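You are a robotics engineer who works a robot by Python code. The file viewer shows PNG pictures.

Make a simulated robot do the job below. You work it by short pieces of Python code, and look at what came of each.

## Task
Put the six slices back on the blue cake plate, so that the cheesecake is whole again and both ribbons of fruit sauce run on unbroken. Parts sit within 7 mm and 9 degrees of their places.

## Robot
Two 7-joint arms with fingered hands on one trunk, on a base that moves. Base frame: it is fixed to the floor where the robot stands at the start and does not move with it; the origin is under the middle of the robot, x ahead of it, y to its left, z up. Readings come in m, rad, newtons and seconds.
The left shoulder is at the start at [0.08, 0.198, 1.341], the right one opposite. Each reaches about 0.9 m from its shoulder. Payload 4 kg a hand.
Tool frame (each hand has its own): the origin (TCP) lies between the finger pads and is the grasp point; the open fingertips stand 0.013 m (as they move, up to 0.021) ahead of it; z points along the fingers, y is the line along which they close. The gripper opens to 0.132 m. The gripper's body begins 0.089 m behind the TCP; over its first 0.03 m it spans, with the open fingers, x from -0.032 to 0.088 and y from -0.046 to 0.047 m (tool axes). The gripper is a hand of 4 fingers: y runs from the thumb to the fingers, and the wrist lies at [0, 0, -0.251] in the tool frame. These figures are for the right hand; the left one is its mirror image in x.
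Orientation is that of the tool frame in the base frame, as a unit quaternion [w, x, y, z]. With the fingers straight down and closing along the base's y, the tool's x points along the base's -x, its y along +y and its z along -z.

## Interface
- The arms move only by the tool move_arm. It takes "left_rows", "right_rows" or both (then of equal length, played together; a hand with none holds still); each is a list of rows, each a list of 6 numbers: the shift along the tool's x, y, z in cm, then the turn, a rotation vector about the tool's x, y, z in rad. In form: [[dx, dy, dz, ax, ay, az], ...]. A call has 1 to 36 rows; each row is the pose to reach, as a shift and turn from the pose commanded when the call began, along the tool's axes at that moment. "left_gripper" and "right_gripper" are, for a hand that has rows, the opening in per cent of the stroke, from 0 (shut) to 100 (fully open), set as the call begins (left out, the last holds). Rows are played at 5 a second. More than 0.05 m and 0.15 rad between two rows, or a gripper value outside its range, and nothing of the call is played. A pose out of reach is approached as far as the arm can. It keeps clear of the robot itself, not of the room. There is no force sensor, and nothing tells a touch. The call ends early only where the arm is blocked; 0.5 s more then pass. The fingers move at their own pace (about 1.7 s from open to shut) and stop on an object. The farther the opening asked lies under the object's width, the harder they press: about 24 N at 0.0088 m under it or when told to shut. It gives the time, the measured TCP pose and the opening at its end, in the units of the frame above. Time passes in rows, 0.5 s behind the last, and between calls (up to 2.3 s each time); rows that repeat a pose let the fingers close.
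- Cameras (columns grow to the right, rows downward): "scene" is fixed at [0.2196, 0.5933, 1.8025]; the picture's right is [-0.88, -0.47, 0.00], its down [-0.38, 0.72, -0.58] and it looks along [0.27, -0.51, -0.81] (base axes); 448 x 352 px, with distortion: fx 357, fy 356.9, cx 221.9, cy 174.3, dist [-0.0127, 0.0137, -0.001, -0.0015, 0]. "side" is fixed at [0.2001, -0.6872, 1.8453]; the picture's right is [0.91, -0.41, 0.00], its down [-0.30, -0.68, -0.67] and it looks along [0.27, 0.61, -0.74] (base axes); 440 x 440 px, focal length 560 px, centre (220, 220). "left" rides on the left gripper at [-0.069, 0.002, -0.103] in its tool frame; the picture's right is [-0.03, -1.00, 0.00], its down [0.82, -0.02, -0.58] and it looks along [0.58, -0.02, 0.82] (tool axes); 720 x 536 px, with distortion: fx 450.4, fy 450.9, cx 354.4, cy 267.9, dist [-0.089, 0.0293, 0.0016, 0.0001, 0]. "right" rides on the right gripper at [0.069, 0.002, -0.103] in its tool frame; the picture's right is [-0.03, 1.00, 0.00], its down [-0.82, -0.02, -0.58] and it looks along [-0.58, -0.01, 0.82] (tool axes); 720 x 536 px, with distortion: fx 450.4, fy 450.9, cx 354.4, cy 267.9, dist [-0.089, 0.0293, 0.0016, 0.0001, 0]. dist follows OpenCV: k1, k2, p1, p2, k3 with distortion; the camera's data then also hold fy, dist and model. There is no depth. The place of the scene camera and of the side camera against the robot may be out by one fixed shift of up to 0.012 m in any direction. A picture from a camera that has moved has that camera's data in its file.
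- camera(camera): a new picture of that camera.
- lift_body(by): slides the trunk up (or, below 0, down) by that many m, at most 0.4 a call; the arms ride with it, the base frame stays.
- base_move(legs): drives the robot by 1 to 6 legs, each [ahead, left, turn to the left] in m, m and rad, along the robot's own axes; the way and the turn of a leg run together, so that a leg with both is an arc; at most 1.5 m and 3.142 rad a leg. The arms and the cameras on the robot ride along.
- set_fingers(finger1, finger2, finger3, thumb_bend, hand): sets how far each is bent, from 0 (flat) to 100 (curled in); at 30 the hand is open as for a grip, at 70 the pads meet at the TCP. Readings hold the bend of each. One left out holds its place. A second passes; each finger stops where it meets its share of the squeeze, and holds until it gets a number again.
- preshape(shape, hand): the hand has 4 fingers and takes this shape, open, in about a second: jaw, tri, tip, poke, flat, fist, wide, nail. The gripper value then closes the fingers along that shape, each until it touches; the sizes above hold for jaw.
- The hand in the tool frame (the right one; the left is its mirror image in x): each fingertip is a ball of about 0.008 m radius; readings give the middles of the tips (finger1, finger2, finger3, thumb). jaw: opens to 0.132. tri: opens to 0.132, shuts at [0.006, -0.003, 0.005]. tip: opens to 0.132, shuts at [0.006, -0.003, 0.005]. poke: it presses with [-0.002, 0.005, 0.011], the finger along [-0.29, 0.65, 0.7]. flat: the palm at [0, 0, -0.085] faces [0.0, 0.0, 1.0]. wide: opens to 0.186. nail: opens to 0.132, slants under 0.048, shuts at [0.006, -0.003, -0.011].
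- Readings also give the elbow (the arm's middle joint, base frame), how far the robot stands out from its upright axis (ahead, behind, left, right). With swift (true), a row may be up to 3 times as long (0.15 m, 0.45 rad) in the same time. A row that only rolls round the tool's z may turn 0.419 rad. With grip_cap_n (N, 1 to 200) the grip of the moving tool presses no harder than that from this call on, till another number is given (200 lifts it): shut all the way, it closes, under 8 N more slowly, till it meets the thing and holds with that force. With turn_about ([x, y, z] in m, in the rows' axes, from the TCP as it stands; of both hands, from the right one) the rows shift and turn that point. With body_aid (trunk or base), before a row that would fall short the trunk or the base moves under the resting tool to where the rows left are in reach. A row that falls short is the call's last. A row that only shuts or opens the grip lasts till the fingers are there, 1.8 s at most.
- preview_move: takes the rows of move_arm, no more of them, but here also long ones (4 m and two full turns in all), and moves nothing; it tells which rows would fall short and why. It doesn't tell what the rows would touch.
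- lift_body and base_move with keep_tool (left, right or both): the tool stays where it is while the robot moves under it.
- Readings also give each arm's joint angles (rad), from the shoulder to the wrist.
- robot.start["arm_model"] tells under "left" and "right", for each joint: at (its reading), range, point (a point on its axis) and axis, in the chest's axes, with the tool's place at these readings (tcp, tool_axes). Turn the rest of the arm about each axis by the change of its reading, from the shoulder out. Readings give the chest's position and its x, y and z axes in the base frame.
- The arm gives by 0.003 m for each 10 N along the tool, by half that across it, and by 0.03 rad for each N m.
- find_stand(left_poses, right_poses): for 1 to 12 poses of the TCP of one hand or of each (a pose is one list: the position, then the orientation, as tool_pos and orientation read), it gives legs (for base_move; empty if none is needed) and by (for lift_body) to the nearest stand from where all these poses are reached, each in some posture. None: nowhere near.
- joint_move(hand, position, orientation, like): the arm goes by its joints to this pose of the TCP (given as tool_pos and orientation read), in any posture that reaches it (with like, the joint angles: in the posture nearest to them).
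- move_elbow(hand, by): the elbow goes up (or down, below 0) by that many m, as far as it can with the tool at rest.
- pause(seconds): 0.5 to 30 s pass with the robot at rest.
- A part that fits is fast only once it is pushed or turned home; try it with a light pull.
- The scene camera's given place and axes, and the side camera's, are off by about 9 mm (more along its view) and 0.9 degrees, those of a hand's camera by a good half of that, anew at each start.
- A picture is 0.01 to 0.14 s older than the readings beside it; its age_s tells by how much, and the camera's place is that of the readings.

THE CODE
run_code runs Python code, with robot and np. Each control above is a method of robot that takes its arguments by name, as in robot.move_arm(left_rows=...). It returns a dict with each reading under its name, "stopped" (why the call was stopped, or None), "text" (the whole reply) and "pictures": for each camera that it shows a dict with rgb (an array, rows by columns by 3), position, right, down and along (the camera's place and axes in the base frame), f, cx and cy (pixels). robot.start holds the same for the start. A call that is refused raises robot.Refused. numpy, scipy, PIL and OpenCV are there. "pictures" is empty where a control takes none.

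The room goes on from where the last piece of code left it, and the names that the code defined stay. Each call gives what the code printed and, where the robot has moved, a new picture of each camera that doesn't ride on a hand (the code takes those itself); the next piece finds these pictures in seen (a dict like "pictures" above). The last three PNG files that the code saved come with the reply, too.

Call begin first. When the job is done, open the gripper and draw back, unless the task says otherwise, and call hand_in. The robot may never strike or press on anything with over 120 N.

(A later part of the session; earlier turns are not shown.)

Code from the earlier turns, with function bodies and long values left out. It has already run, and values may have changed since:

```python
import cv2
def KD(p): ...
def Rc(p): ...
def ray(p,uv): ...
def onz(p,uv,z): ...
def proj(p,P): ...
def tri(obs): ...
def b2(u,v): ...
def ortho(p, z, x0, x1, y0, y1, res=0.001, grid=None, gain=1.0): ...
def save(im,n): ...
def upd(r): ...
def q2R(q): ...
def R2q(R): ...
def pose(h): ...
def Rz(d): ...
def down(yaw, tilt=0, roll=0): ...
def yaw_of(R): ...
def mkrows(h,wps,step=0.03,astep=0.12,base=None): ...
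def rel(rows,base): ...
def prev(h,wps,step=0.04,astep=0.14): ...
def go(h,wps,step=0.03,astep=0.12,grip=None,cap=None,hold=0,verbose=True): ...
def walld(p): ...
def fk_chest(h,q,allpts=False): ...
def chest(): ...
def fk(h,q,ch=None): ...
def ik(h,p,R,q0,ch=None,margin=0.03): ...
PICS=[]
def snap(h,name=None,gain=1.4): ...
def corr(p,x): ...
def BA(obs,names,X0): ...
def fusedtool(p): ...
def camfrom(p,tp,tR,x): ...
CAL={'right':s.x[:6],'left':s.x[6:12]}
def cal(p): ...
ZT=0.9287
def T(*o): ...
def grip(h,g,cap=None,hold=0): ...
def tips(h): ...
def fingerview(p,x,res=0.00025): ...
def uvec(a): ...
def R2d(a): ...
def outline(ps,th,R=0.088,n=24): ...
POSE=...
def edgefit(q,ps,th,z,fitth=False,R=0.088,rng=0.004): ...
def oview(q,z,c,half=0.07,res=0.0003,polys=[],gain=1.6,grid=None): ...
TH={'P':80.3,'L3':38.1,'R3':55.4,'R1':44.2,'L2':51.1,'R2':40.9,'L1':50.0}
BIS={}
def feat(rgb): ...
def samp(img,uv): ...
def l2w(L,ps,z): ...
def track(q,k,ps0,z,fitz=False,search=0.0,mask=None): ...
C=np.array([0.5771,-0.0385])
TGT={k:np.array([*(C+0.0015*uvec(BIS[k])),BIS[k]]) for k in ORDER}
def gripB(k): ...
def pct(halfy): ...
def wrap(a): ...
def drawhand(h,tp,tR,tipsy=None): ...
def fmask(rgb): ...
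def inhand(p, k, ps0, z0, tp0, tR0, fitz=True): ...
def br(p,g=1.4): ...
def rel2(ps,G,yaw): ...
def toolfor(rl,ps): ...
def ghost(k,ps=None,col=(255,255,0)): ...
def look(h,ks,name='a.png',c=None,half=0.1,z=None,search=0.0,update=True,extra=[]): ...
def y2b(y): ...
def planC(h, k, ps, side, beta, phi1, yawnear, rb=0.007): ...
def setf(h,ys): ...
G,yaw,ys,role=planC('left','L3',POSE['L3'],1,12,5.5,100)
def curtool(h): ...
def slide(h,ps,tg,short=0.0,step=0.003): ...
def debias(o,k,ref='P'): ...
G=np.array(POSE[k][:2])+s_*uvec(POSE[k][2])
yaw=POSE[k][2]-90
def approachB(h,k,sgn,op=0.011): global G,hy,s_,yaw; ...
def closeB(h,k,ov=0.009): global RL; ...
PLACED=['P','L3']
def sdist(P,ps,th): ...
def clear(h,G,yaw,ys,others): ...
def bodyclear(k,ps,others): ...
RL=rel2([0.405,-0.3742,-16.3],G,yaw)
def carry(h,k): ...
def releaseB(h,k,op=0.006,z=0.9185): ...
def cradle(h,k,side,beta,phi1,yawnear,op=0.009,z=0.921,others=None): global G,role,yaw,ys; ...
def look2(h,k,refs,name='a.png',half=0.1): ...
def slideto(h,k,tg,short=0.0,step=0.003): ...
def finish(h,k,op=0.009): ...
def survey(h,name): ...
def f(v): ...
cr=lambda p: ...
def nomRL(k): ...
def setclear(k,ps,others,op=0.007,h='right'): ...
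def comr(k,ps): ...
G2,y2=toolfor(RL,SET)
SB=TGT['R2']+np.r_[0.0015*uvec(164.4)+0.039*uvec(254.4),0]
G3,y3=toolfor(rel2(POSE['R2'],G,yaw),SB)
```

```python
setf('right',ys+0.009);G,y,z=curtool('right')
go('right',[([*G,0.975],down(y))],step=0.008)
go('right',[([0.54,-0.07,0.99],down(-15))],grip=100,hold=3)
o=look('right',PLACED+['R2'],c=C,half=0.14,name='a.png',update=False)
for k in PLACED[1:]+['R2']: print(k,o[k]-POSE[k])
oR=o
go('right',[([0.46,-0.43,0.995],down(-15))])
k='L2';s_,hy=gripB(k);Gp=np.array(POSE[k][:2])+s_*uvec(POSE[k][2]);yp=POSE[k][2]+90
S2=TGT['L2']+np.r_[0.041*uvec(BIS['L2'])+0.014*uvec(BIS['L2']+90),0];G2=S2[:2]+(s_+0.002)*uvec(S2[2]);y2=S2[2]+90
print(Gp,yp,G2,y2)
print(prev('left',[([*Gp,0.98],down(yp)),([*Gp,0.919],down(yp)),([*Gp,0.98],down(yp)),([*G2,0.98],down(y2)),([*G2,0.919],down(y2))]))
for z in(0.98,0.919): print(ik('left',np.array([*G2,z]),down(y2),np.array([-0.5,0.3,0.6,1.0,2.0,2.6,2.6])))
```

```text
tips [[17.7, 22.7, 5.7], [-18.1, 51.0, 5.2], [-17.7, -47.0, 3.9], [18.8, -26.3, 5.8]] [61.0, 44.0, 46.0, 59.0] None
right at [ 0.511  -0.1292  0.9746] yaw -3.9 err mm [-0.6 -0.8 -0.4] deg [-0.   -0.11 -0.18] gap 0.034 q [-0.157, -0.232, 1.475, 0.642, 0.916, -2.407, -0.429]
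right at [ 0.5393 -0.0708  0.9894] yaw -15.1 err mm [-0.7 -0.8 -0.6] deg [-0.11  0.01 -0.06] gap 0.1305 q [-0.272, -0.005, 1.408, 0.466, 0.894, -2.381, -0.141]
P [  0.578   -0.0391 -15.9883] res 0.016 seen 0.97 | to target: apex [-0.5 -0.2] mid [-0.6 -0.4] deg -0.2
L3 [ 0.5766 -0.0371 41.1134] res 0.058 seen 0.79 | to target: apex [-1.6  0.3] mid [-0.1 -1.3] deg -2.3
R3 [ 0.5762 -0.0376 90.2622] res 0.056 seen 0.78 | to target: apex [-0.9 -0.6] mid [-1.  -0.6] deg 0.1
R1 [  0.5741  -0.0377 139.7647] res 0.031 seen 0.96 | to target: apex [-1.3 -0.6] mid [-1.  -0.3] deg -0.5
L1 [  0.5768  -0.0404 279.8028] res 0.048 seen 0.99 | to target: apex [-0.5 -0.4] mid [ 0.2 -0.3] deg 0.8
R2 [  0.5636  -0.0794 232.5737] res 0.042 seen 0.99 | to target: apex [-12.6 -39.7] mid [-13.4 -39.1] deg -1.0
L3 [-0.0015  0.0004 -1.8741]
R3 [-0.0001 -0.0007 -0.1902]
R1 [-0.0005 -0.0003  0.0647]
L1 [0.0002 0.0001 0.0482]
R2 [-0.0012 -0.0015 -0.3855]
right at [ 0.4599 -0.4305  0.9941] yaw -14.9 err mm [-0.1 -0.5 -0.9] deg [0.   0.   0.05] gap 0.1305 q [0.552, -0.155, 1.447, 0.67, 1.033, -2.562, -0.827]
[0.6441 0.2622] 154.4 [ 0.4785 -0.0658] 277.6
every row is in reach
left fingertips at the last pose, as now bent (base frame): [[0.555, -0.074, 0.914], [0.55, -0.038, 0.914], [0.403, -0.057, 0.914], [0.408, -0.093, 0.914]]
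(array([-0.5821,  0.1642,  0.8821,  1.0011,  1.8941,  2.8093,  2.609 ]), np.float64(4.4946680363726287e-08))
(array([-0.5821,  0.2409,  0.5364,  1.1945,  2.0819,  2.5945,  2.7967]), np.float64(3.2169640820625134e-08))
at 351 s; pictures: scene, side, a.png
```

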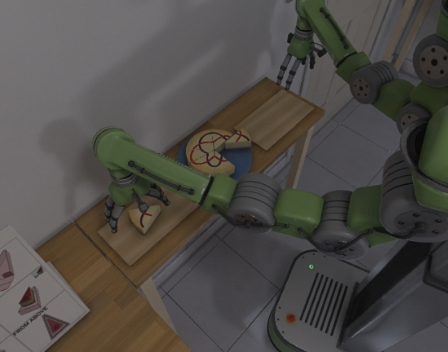

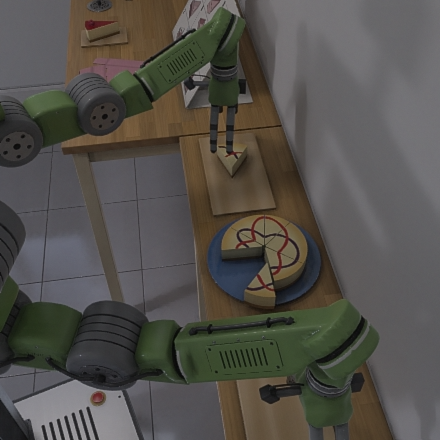

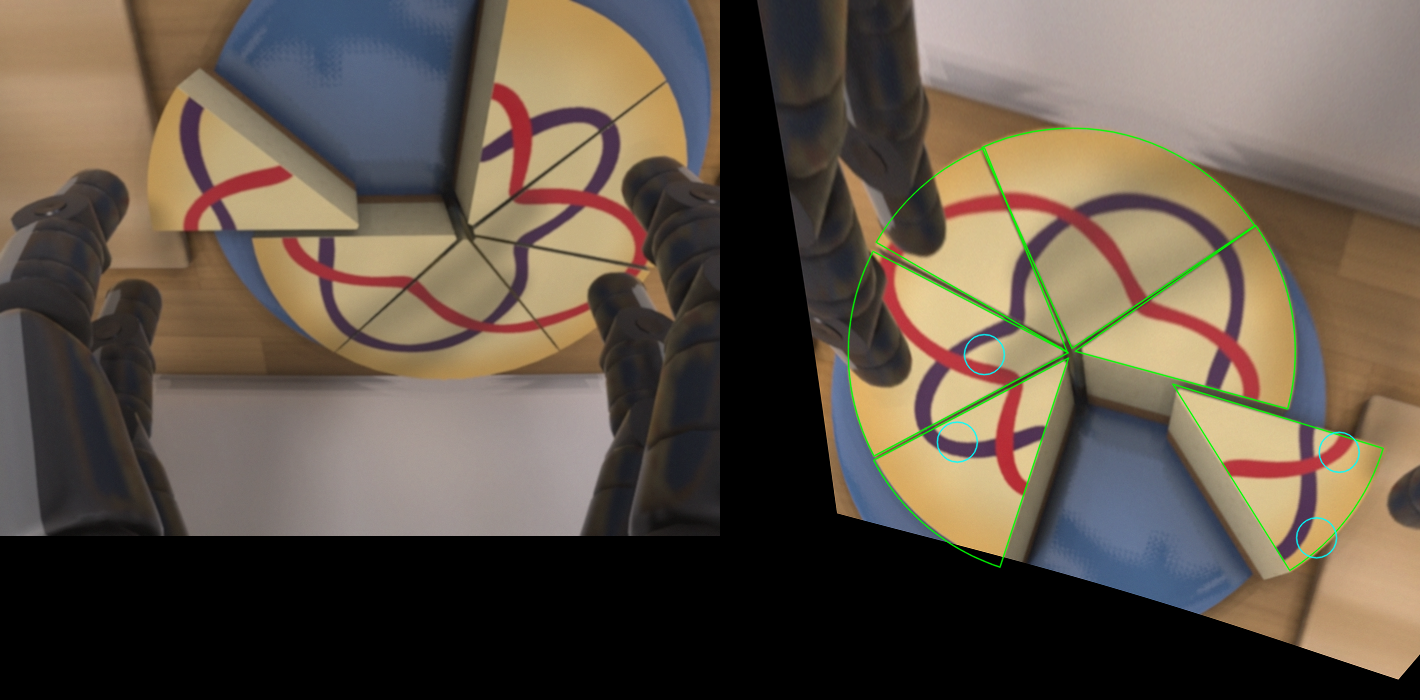

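```python
POSE['R2']=[0.5643,-0.0789,232.7]
approachB('left','L2',1);print(tips('left').round(1).tolist())
```

```text
left at [0.6459 0.2639 0.9625] yaw 154.2 err mm [1.8 1.7 0.5] deg [ 0.11 -0.03 -0.17] gap 0.0975 q [0.117, 0.578, 0.625, 0.618, 2.306, 2.292, 0.169]
L2 [ 0.6201  0.2118 64.1895] res 0.027 seen 0.98 | to target: apex [ 44.5 250.5] mid [124.4 308.3] deg -123.4
left at [0.6441 0.2623 0.9174] yaw 154.1 err mm [-0.5 -0.4 -1.6] deg [ 0.    0.   -0.14] gap 0.0814 q [0.117, 0.59, 0.504, 0.641, 2.395, 2.152, 0.257]
L2 [ 0.6189  0.2104 64.2971] res 0.039 seen 1.00 | to target: apex [ 43.2 249.1] mid [123.  306.9] deg -123.3
[[-18.0, 48.5, 5.7], [18.5, 48.0, 5.8], [18.0, -49.6, 6.0], [-18.3, -48.8, 4.7]]
at 354 s; pictures: scene, side, a.png, b.png
```

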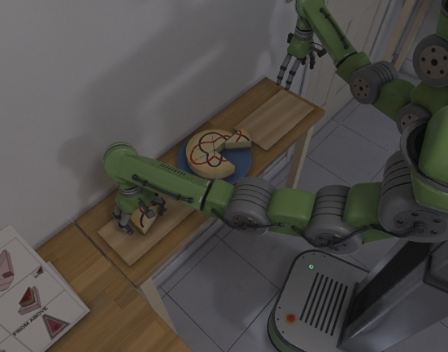

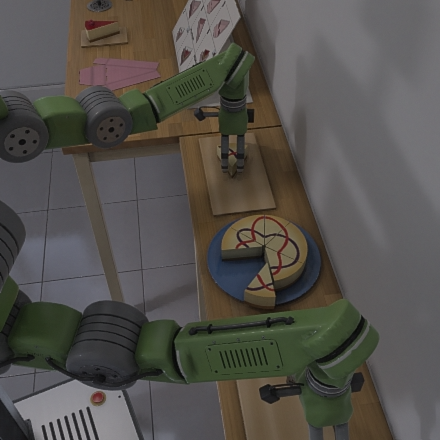

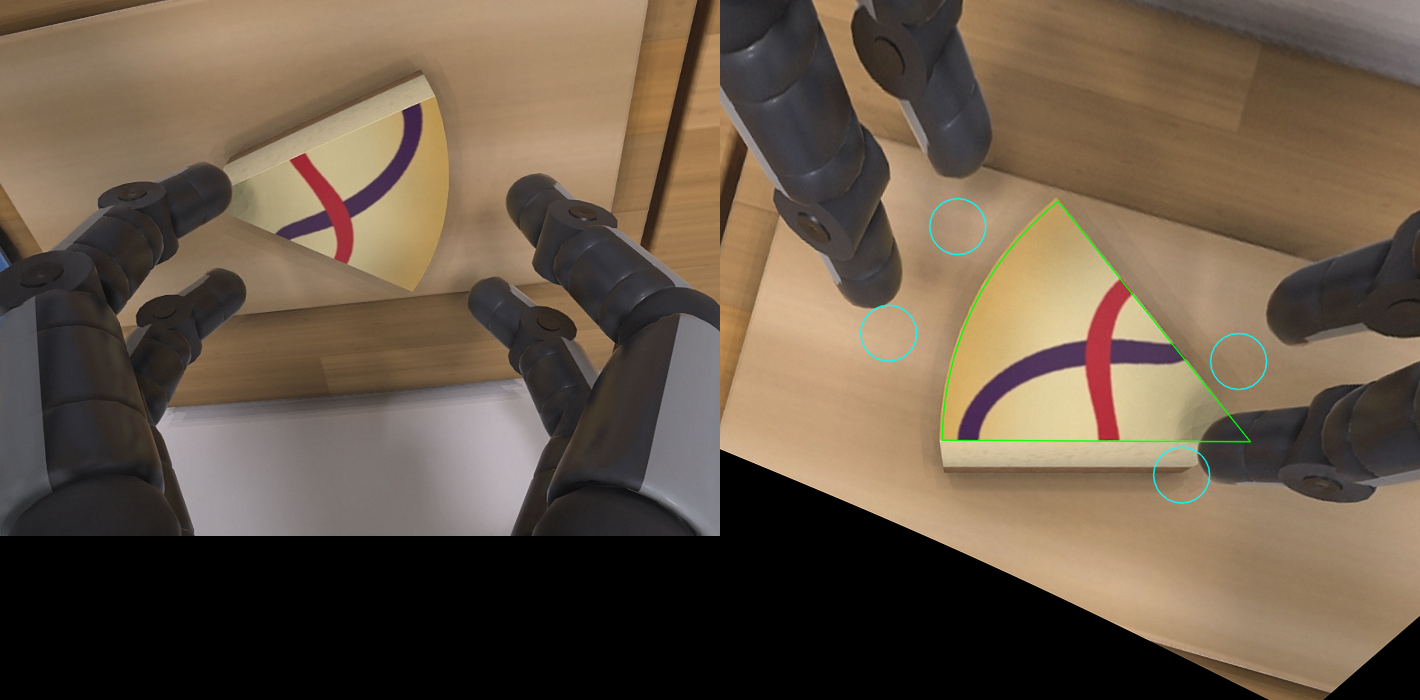

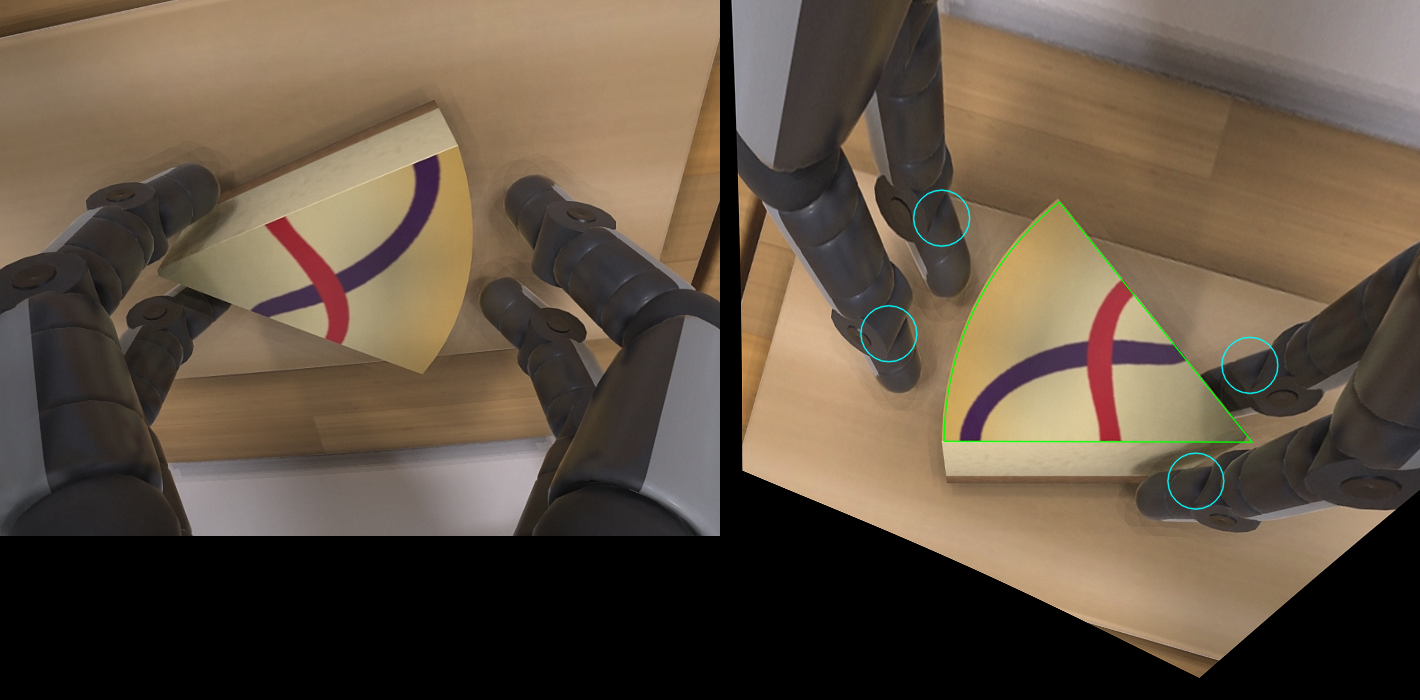

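```python
cr=lambda p:cv2.resize(br(p,1.5)[50:410,130:580],None,fx=1.5,fy=1.5,interpolation=cv2.INTER_CUBIC)
closeB('left','L2')
best=None
for et in np.arange(0.008,0.02,0.0005):
    S=TGT['L2']+np.r_[0.040*uvec(BIS['L2'])+et*uvec(BIS['L2']+90),0];g2,yy=toolfor(RL,S);c=clear('left',g2,yy,[hy+0.006]*4,PLACED+['R2'])
    if best is None or min(c)>best[0]: best=(min(c),et,S,g2,yy,c)
_,et,SET,G2,y2,c=best;print(et,G2,y2,c,bodyclear('L2',SET,PLACED+['R2']),comr('L2',SET))
print(prev('left',[([*G,0.98],down(yaw)),([*G2,0.98],down(y2)),([*G2,0.917],down(y2))]))
```

```text
closed [ 29.5  29.  -31.  -30.5] cmd 28.7491243851671
left at [0.6461 0.263  0.9314] yaw 154.1 err mm [1.5 0.3 0.4] deg [-0.03 -0.11 -0.14] gap 0.0452 q [0.117, 0.581, 0.539, 0.642, 2.368, 2.194, 0.232]
[ 29.5  29.  -31.  -30.5]
[ 29.5  29.  -31.  -30.5]
(array([ 0.623 ,  0.2089, 68.9702]), np.float64(0.928), np.float64(0.1111675707886022), np.float64(0.9415643474306503))
(array([ 0.6229,  0.2089, 68.9404]), np.float64(0.928), np.float64(0.11212784002050276), np.float64(0.9349704411095953))
(array([ 0.6229,  0.2089, 68.9551]), np.float64(0.928), np.float64(0.11305575173387401), np.float64(0.9342883128694861))
0.011000000000000003 [ 0.4798 -0.0617] 272.9046443495224 [ 4.7  4.5 57.9 60.3] {'P': 44.2, 'L3': 44.2, 'R3': 42.8, 'R1': 28.2, 'L1': 34.0, 'R2': 33.4} 98.85545844489971
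every row is in reach
left fingertips at the last pose, as now bent (base frame): [[0.511, -0.078, 0.912], [0.508, -0.042, 0.912], [0.448, -0.045, 0.912], [0.451, -0.081, 0.912]]
at 365 s; pictures: scene, side, a.png
```

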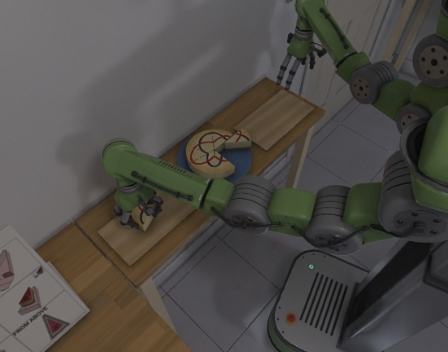

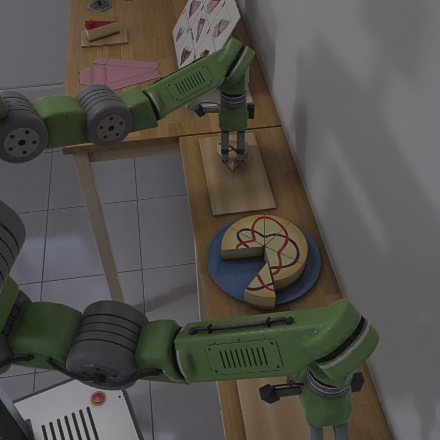

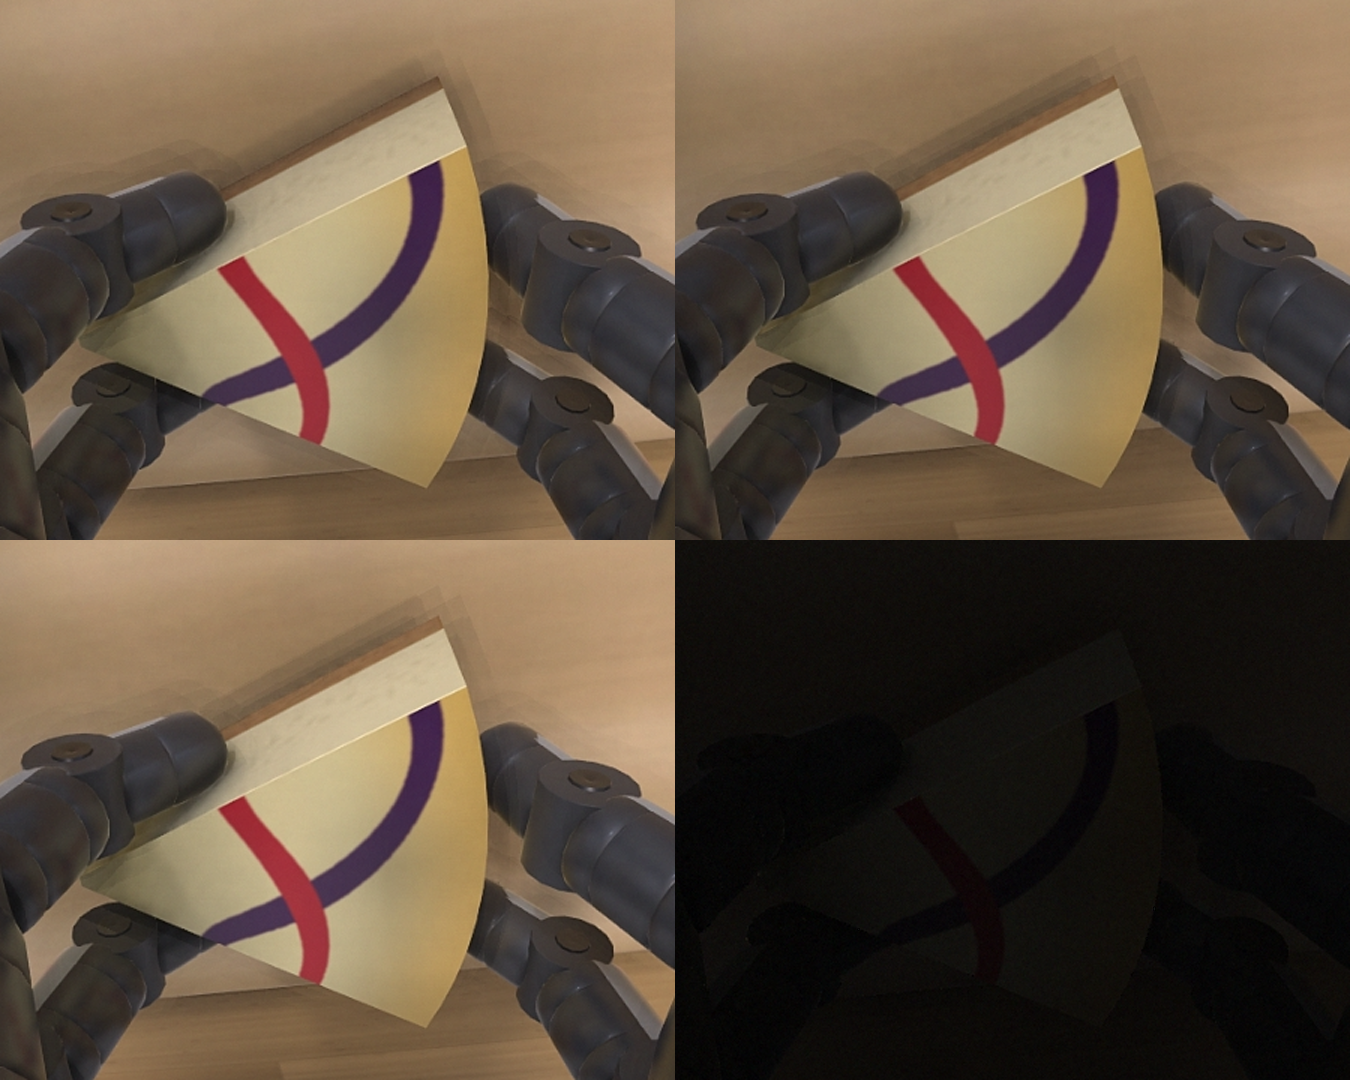

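```python
p=PICS[-1];q=camfrom(p,np.array([*G,0.919]),down(yaw),CAL['left'])
P=onz(q,[(441,147.7),(414.4,375),(183,281)],0.9287)[:,:2];print(P,np.linalg.norm(P[0]-P[1]),2*0.088*np.sin(np.radians(25.55)))
d=P[0]-P[1];b=np.degrees(np.arctan2(d[1],d[0]))-90;ap=(P[0]+P[1])/2-0.088*np.cos(np.radians(25.55))*uvec(b);print(ap,b,POSE['L2'])
v,m,n=edgefit(q,[*ap,b],TH['L2'],0.9287,rng=0.002);print(v,m,n)
RL=rel2([*ap,b],G,yaw)
best=None
for et in np.arange(0.008,0.02,0.0005):
    S=TGT['L2']+np.r_[0.040*uvec(BIS['L2'])+et*uvec(BIS['L2']+90),0];g2,yy=toolfor(RL,S);c=clear('left',g2,yy,[hy+0.006]*4,PLACED+['R2'])
    if best is None or min(c)>best[0]: best=(min(c),et,S,g2,yy,c)
_,et,SET,G2,y2,c=best;print(et,G2,y2,c,bodyclear('L2',SET,PLACED+['R2']),comr('L2',SET))
print(prev('left',[([*G,0.98],down(yaw)),([*G2,0.98],down(y2)),([*G2,0.917],down(y2))]))
```

```text
[[0.6175 0.2958]
 [0.687  0.2641]
 [0.6248 0.2179]] 0.07638228905492853 0.07590855131753638
[0.6193 0.2077] 65.46679345870385 [np.float64(0.6198998562996639), np.float64(0.2115162061059085), np.float64(64.25969753629535)]
[ 0.6195  0.2064 65.2109 51.1     0.088 ] 0.2752291101521872 36
0.013500000000000005 [ 0.4777 -0.0652] 276.39290407759154 [ 5.6  5.5 63.9 57.2] {'P': 44.8, 'L3': 44.9, 'R3': 43.6, 'R1': 30.5, 'L1': 33.1, 'R2': 31.2} 99.16477027831664
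every row is in reach
left fingertips at the last pose, as now bent (base frame): [[0.51, -0.08, 0.912], [0.505, -0.044, 0.912], [0.445, -0.051, 0.912], [0.45, -0.086, 0.912]]
at 365 s; pictures: scene, side
```

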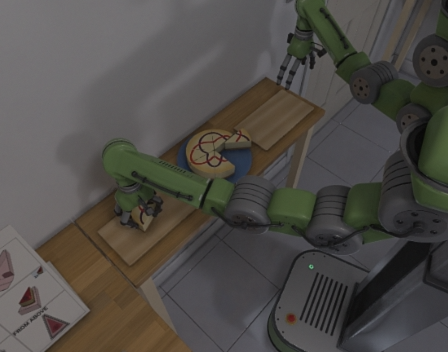

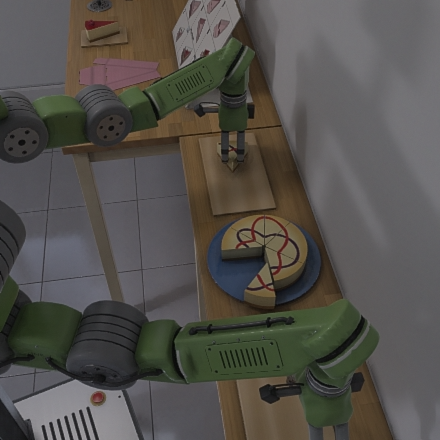

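```python
p0=carry('left','L2')
go('left',[([*G2,0.945],down(y2))],step=0.008)
upd(robot.pause(seconds=0.5));p1=snap('left');q=cal(p1);tp,tR=fusedtool(p1)
o=oview(q,ZT,C+[-0.04,-0.01],half=0.11,res=0.22/700,polys=[(outline(POSE[k],TH[k]),(0,255,0)) for k in PLACED+['R2']]+drawhand('left',tp,tR)+[ghost('L2',SET)])[:700,:700]
im=np.zeros((700,720,3),np.uint8);im[:536]=br(p1);save(np.hstack([im,o]),'a.png')
```

```text
left at [0.6451 0.264  0.979 ] yaw 154.1 err mm [ 0.5  1.3 -1. ] deg [ 0.09 -0.14 -0.14] gap 0.0451 q [0.117, 0.576, 0.667, 0.613, 2.265, 2.353, 0.127]
left at [ 0.4776 -0.065   0.9795] yaw -83.7 err mm [-0.1  0.2 -0.5] deg [-0.16 -0.01 -0.07] gap 0.0457 q [-0.581, 0.195, 0.703, 1.159, 1.88, 2.827, 2.571]
[ 29.5  29.3 -29.8 -30.5] (array([ 0.6235,  0.2088, 69.8999]), np.float64(0.928), np.float64(0.13253319403400338), np.float64(0.8724420190995907))
left at [ 0.4776 -0.0629  0.9449] yaw -83.7 err mm [-0.1  2.3 -0.1] deg [-0.16 -0.01 -0.07] gap 0.0454 q [-0.581, 0.246, 0.496, 1.267, 2.018, 2.676, 2.707]
at 377 s; pictures: scene, side, a.png
```

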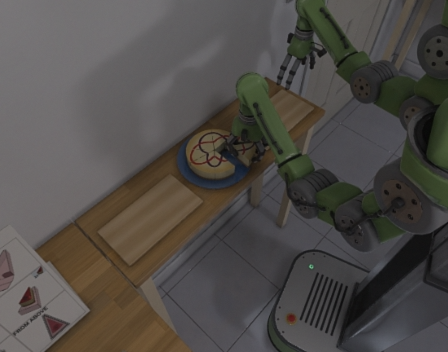

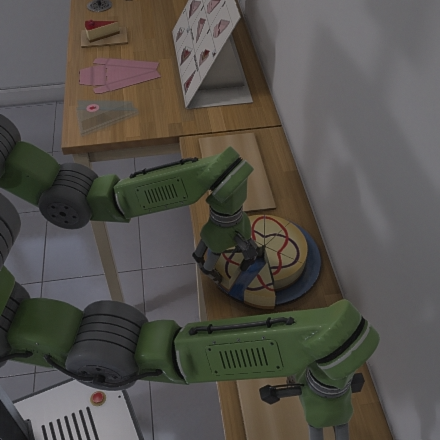

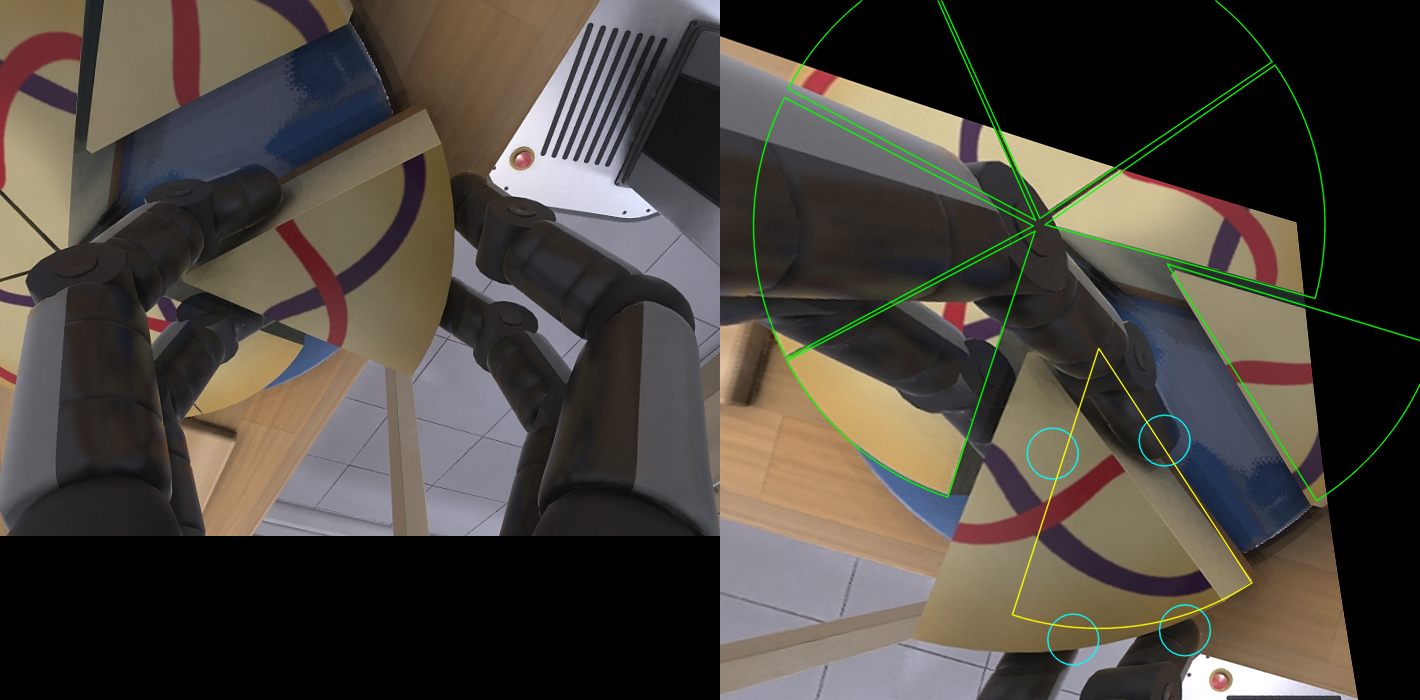

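```python
releaseB('left','L2',op=0.006)
```

```text
left at [ 0.4778 -0.0655  0.9235] yaw -83.7 err mm [ 0.1 -0.3 -0.5] deg [-0.25  0.07 -0.07] gap 0.0452 q [-0.583, 0.271, 0.401, 1.293, 2.105, 2.571, 2.794]
left at [ 0.4771 -0.0643  0.9198] yaw -83.8 err mm [-0.6  0.9  1.3] deg [-0.32 -0.02 -0.23] gap 0.0454 q [-0.581, 0.276, 0.384, 1.297, 2.126, 2.546, 2.812]
[ 44.   43.7 -43.4 -43.7]
left at [ 0.4786 -0.0651  0.9237] yaw -83.7 err mm [ 0.9  0.1 -0.8] deg [-0.32 -0.02 -0.07] gap 0.0706 q [-0.583, 0.269, 0.403, 1.297, 2.103, 2.573, 2.793]
(array([  0.5352,  -0.0544, 190.8169]), np.float64(0.9287), np.float64(0.12121891428977812), np.float64(0.8610732150977717))
(array([  0.5373,  -0.0584, 186.3469]), np.float64(0.9287), np.float64(0.044170738497572685), np.float64(0.9520236471123238))
(array([  0.5379,  -0.0585, 186.3947]), np.float64(0.9287), np.float64(0.04128454623276223), np.float64(0.94974988631196))
at 383 s; pictures: scene, side, a.png
```

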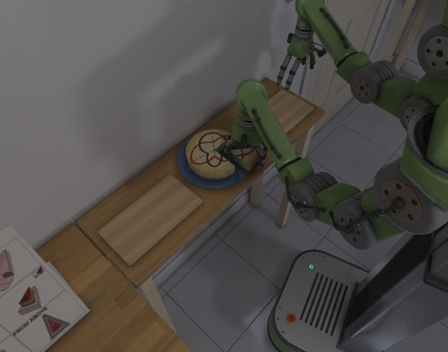

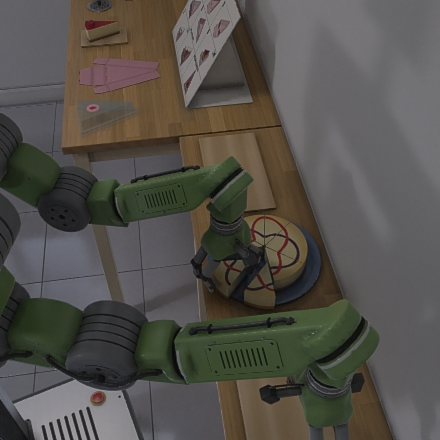

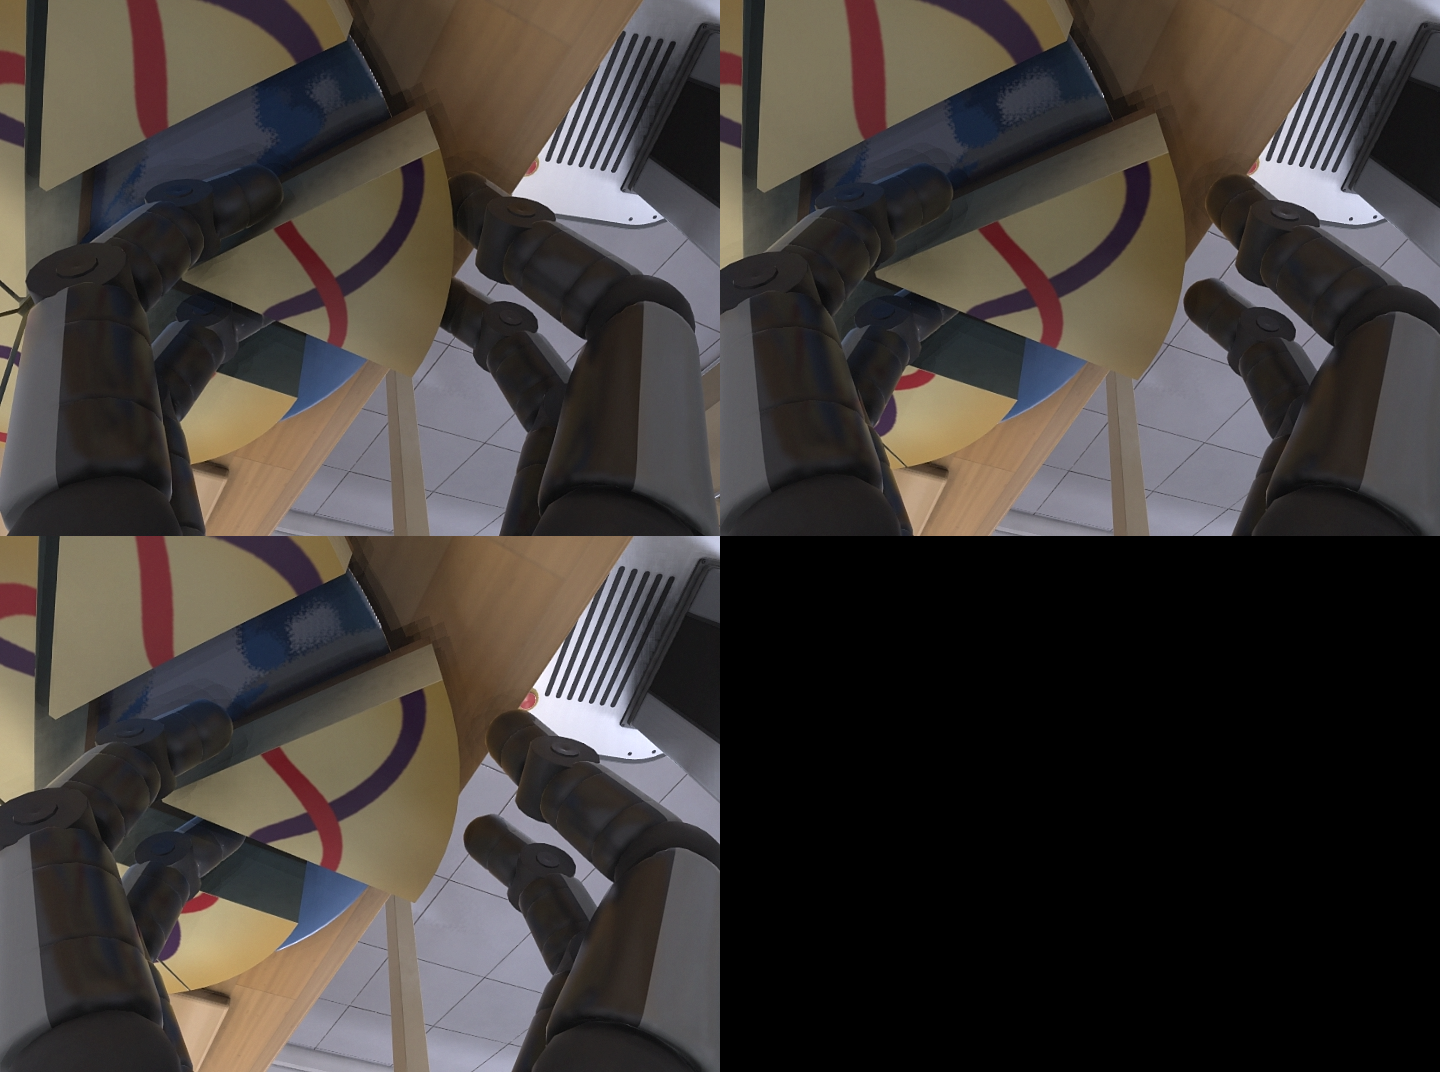

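```python
POSE['L2']=[0.5376,-0.0585,186.4]
go('left',[([*G2,0.965],down(y2))],step=0.006,cap=200)
go('left',[([0.54,0.02,0.985],down(220)),([0.62,0.30,0.995],down(165))],grip=100)
def pushpose(k,ps,shift,hy,back=0.0,rb=0.0075):
    a=ps[2]+shift;r=np.sqrt((0.088+rb)**2-hy**2)+0.018+back
    return np.array(ps[:2])+r*uvec(a),a-180
Gp,yp=pushpose('L2',POSE['L2'],4,0.02,back=0.008);Ge,ye=pushpose('L2',TGT['L2'],4,0.02)
print(Gp,yp,Ge,ye,clear('right',Ge,ye,[0.02]*4,PLACED+['R2']),clear('right',Gp,yp,[0.02]*4,PLACED+['R2','L2']))
print(prev('right',[([0.50,-0.08,0.98],down(yp)),([*Gp,0.96],down(yp)),([*Gp,0.917],down(yp)),([*Ge,0.917],down(ye))]))
```

```text
left at [ 0.4773 -0.0645  0.9657] yaw -83.7 err mm [-0.4  0.7  0.7] deg [-0.32 -0.02 -0.07] gap 0.0706 q [-0.583, 0.227, 0.588, 1.229, 1.927, 2.777, 2.618]
left at [0.6195 0.3035 0.9962] yaw 165.1 err mm [-0.5  3.5  1.2] deg [-0.33  0.16  0.07] gap 0.1312 q [0.195, 0.456, 0.82, 0.578, 2.269, 2.354, 0.239]
[ 0.4202 -0.0801] 10.400000000000006 [ 0.4665 -0.0611] 11.600000000000023 [43.4  8.7 16.8 32.3] [42.3  6.8  6.9 42.3]
every row is in reach
right fingertips at the last pose, as now bent (base frame): [[0.434, 0.008, 0.912], [0.469, 0.015, 0.912], [0.499, -0.13, 0.912], [0.464, -0.137, 0.912]]
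at 389 s; pictures: scene, side
```

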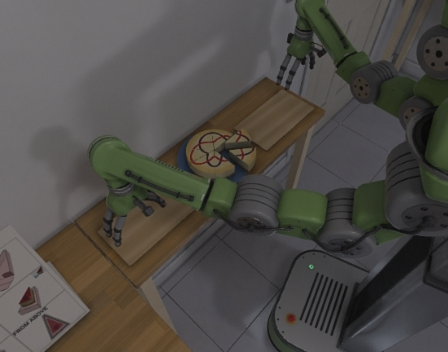

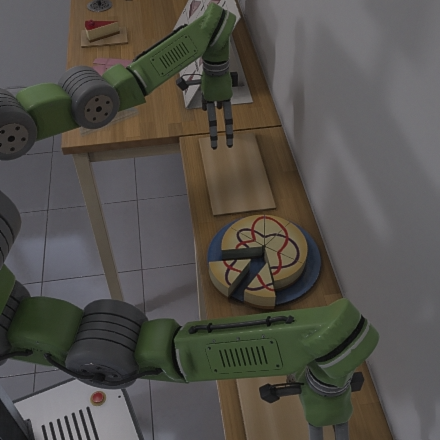

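```python
go('right',[([0.53,-0.07,0.99],down(0))]);
o=look('right',['P','R1','L1','R2','L2'],c=C+[-0.02,0],half=0.14,name='a.png',update=False)
for k in('R2','L2'): POSE[k]=list(debias(o,k,'R1'));print(k,POSE[k])
Gp,yp=pushpose('L2',POSE['L2'],4,0.02,back=0.008)
go('right',[([*Gp,0.965],down(yp))],grip=pct(0.02),hold=3)
go('right',[([*Gp,0.917],down(yp))],step=0.008)
print(tips('right').round(1).tolist())
o=look('right',['L2'],c=C+[-0.04,0],half=0.12,name='b.png',update=False)
```

```text
right at [ 0.5299 -0.0697  0.9897] yaw -0.2 err mm [-0.1  0.3 -0.3] deg [-0.23 -0.23 -0.23] gap 0.1305 q [-0.278, -0.059, 1.37, 0.562, 0.89, -2.379, -0.396]
P [  0.5775  -0.0391 -15.857 ] res 0.017 seen 0.96 | to target: apex [-1.  -0.2] mid [-1.  -0.3] deg -0.1
R1 [  0.5737  -0.0377 139.7538] res 0.024 seen 0.94 | to target: apex [-1.7 -0.6] mid [-1.4 -0.2] deg -0.5
L1 [  0.5765  -0.0403 279.9023] res 0.056 seen 0.99 | to target: apex [-0.9 -0.3] mid [-0.  -0.2] deg 0.9
R2 [  0.5635  -0.0789 232.7332] res 0.045 seen 0.98 | to target: apex [-12.7 -39.2] mid [-13.3 -38.7] deg -0.9
L2 [  0.5373  -0.0585 187.0414] res 0.040 seen 0.53 | to target: apex [-38.3 -19.8] mid [-38.4 -19.3] deg -0.6
R2 [np.float64(0.5644333819227139), np.float64(-0.07866882726257589), np.float64(232.73315220275245)]
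L2 [np.float64(0.5381900963671352), np.float64(-0.05825058792431898), np.float64(187.0414086497894)]
right at [ 0.4202 -0.0814  0.9664] yaw 10.7 err mm [-0.8 -0.3  1.4] deg [-0.34 -0.03 -0.37] gap 0.0226 q [-0.332, -0.613, 1.515, 1.009, 0.949, -2.459, -0.473]
right at [ 0.4213 -0.0796  0.9175] yaw 11.1 err mm [0.3 1.5 0.5] deg [ 0.03 -0.34  0.09] gap 0.0242 q [-0.332, -0.567, 1.344, 1.051, 0.834, -2.295, -0.597]
[[18.6, 20.3, 5.0], [-18.6, 20.7, 4.9], [-18.0, -20.0, 4.6], [18.9, -20.0, 4.5]]
L2 [  0.5391  -0.0567 188.2217] res 0.097 seen 0.99 | to target: apex [-36.5 -18. ] mid [-36.4 -18.6] deg 0.6
at 398 s; pictures: scene, side, a.png, b.png
```

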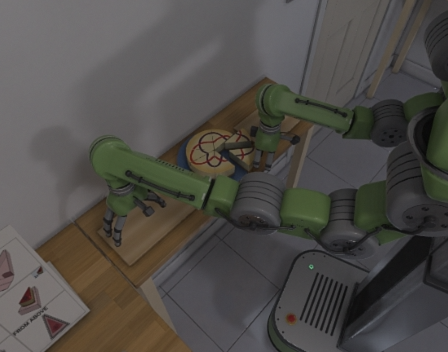

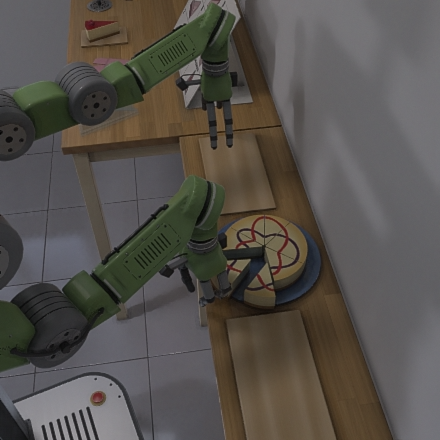

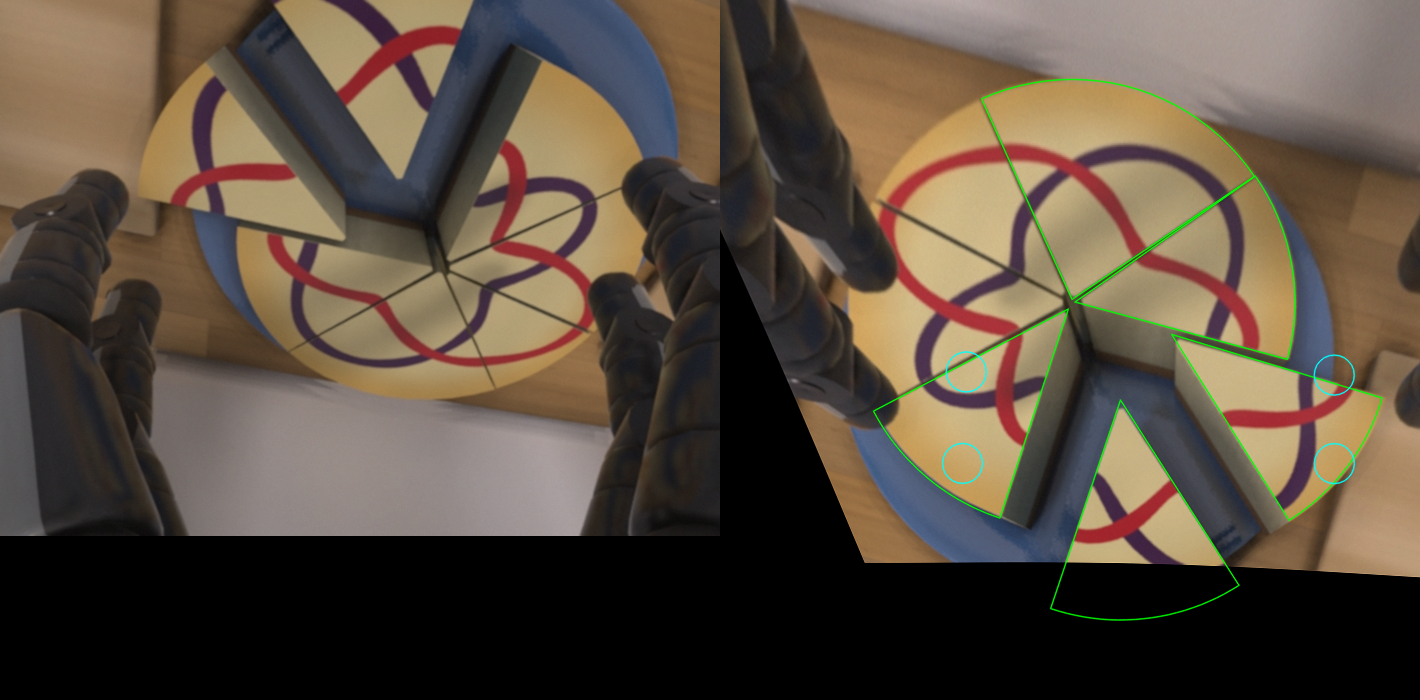

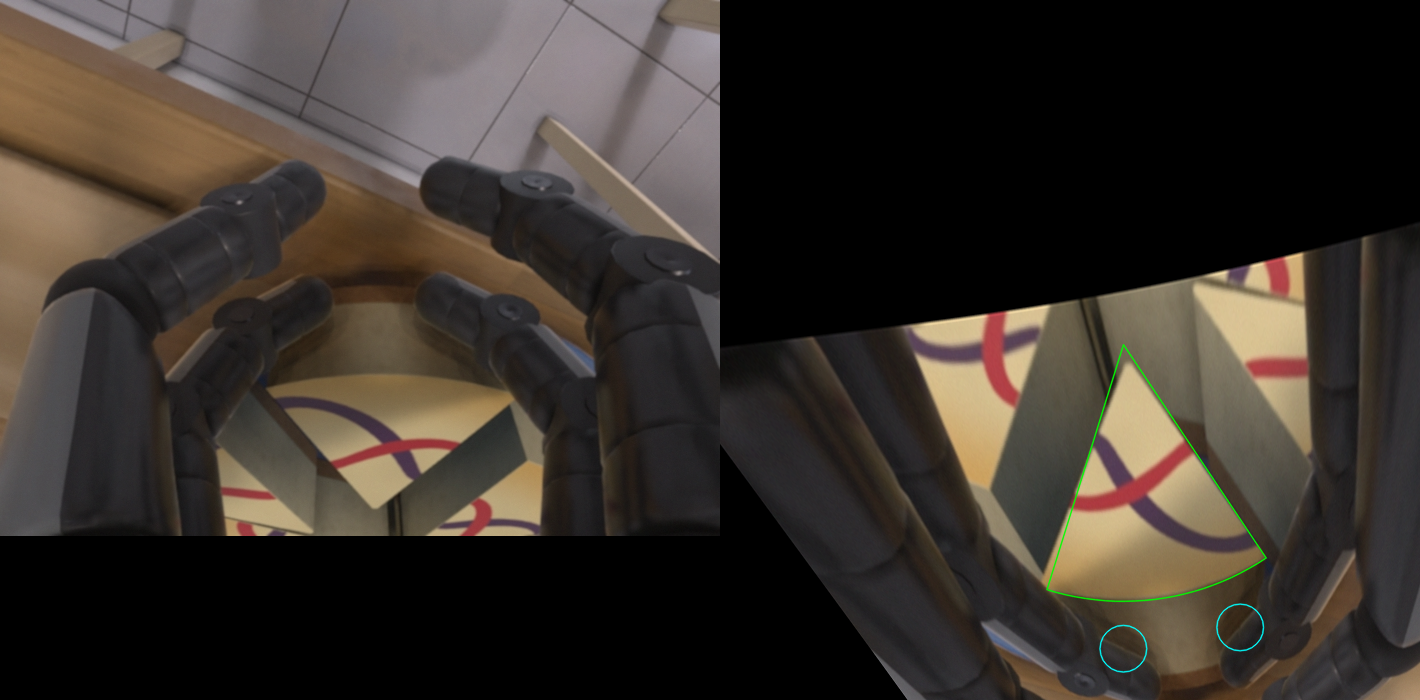

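```python
w=[([0.61,0.2,1.0],down(100)),([0.575,0.085,1.0],down(75))]
print(prev('left',w));go('left',w)
def obs(ks,refs,name):
    keep={r:list(POSE[r]) for r in refs+ks}
    o=look('left',refs+ks,c=C+[-0.015,-0.01],half=0.13,name=name,update=False)
    cen=np.array([[0.055,0]])
    b=np.mean([(l2w(cen,o[r],0)-l2w(cen,POSE[r],0))[0,:2] for r in refs],0);print('bias',(b*1000).round(1))
    for k in ks:
        POSE[k]=list(np.array(o[k])-np.r_[b,0]);d=np.array(POSE[k])-TGT[k];print(k,'off by',(d[:2]*1000).round(1),'deg %.1f'%wrap(d[2]))
obs(['L2','R2'],['R1','L1','P'],'a.png')
```

```text
every row is in reach
left fingertips at the last pose, as now bent (base frame): [[0.509, 0.122, 0.995], [0.499, 0.087, 0.995], [0.642, 0.049, 0.995], [0.651, 0.084, 0.995]]
left at [0.5755 0.0848 1.0001] yaw 75.0 err mm [ 0.5 -0.2  0.1] deg [ 0.3  -0.2   0.05] gap 0.1312 q [-0.227, 0.176, 1.26, 0.384, 2.299, 2.293, -0.869]
R1 [  0.5748  -0.0371 139.7006] res 0.040 seen 0.91 | to target: apex [-0.6 -0. ] mid [-0.3  0.4] deg -0.5
L1 [  0.5775  -0.0403 279.7705] res 0.057 seen 0.97 | to target: apex [ 0.2 -0.3] mid [ 0.9 -0.2] deg 0.7
P [  0.5793  -0.0387 -15.827 ] res 0.061 seen 0.94 | to target: apex [0.7 0.2] mid [0.7 0.2] deg -0.0
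L2 [  0.5362  -0.0608 186.7973] res 0.062 seen 0.87 | to target: apex [-39.4 -22.1] mid [-39.5 -21.3] deg -0.8
R2 [  0.5626  -0.0829 232.2647] res 0.074 seen 0.91 | to target: apex [-13.6 -43.2] mid [-14.7 -42.4] deg -1.3
bias [0.6 0.2]
L2 off by [-40.  -22.3] deg -0.8
R2 off by [-14.2 -43.4] deg -1.3
at 402 s; pictures: scene, side, a.png
```

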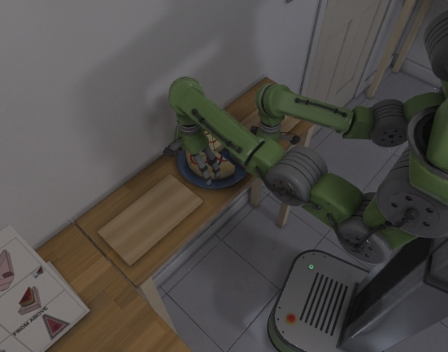

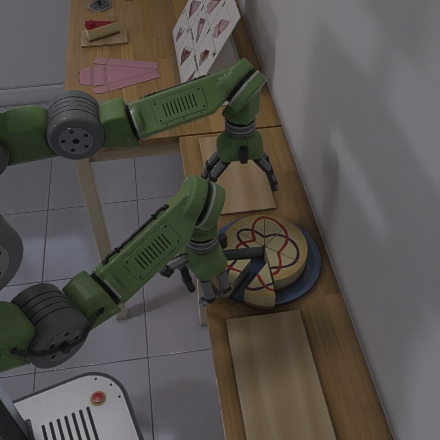

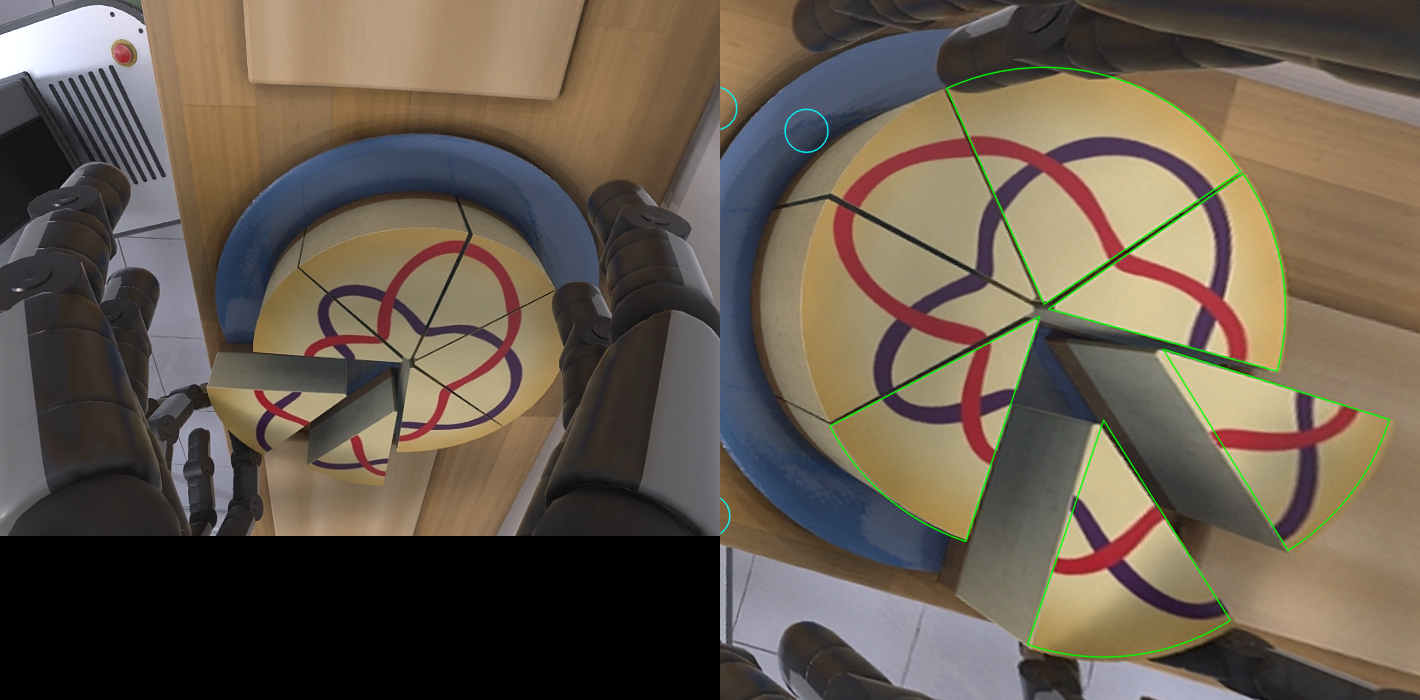

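```python
POSE['L2']=[0.5382,-0.0583,187.0];POSE['R2']=[0.5644,-0.0787,232.7]
Gc,yc=pushpose('L2',POSE['L2'],4,0.02);Ge,ye=pushpose('L2',TGT['L2'],4,0.02)
Gm=Gc+0.6*(Ge-Gc);ym=yc+0.6*(ye-yc)
go('right',[([*Gc,0.917],down(yc)),([*Gm,0.917],down(ym))],step=0.002)
POSE['L2']=list(np.array(POSE['L2'])+0.6*(TGT['L2']-POSE['L2']));exp=list(POSE['L2'])
def both(name,ks,c=None,half=0.11):
    upd(robot.pause(seconds=0.5));ims=[]
    for h in('left','right'):
        p=snap(h);q=cal(p)
        ims.append(oview(q,ZT,C+[-0.015,-0.01] if c is None else c,half=half,res=2*half/700,polys=[(outline(POSE[k],TH[k]),(0,255,0)) for k in ks])[:700,:700])
    save(np.hstack(ims),name)
both('a.png',['L2','R1'])
```

```text
right at [ 0.4507 -0.0686  0.9185] yaw 11.1 err mm [-0.7 -0.1  1.5] deg [ 0.03 -0.34 -0.22] gap 0.0243 q [-0.337, -0.414, 1.293, 0.935, 0.822, -2.278, -0.604]
at 406 s; pictures: scene, side, a.png
```

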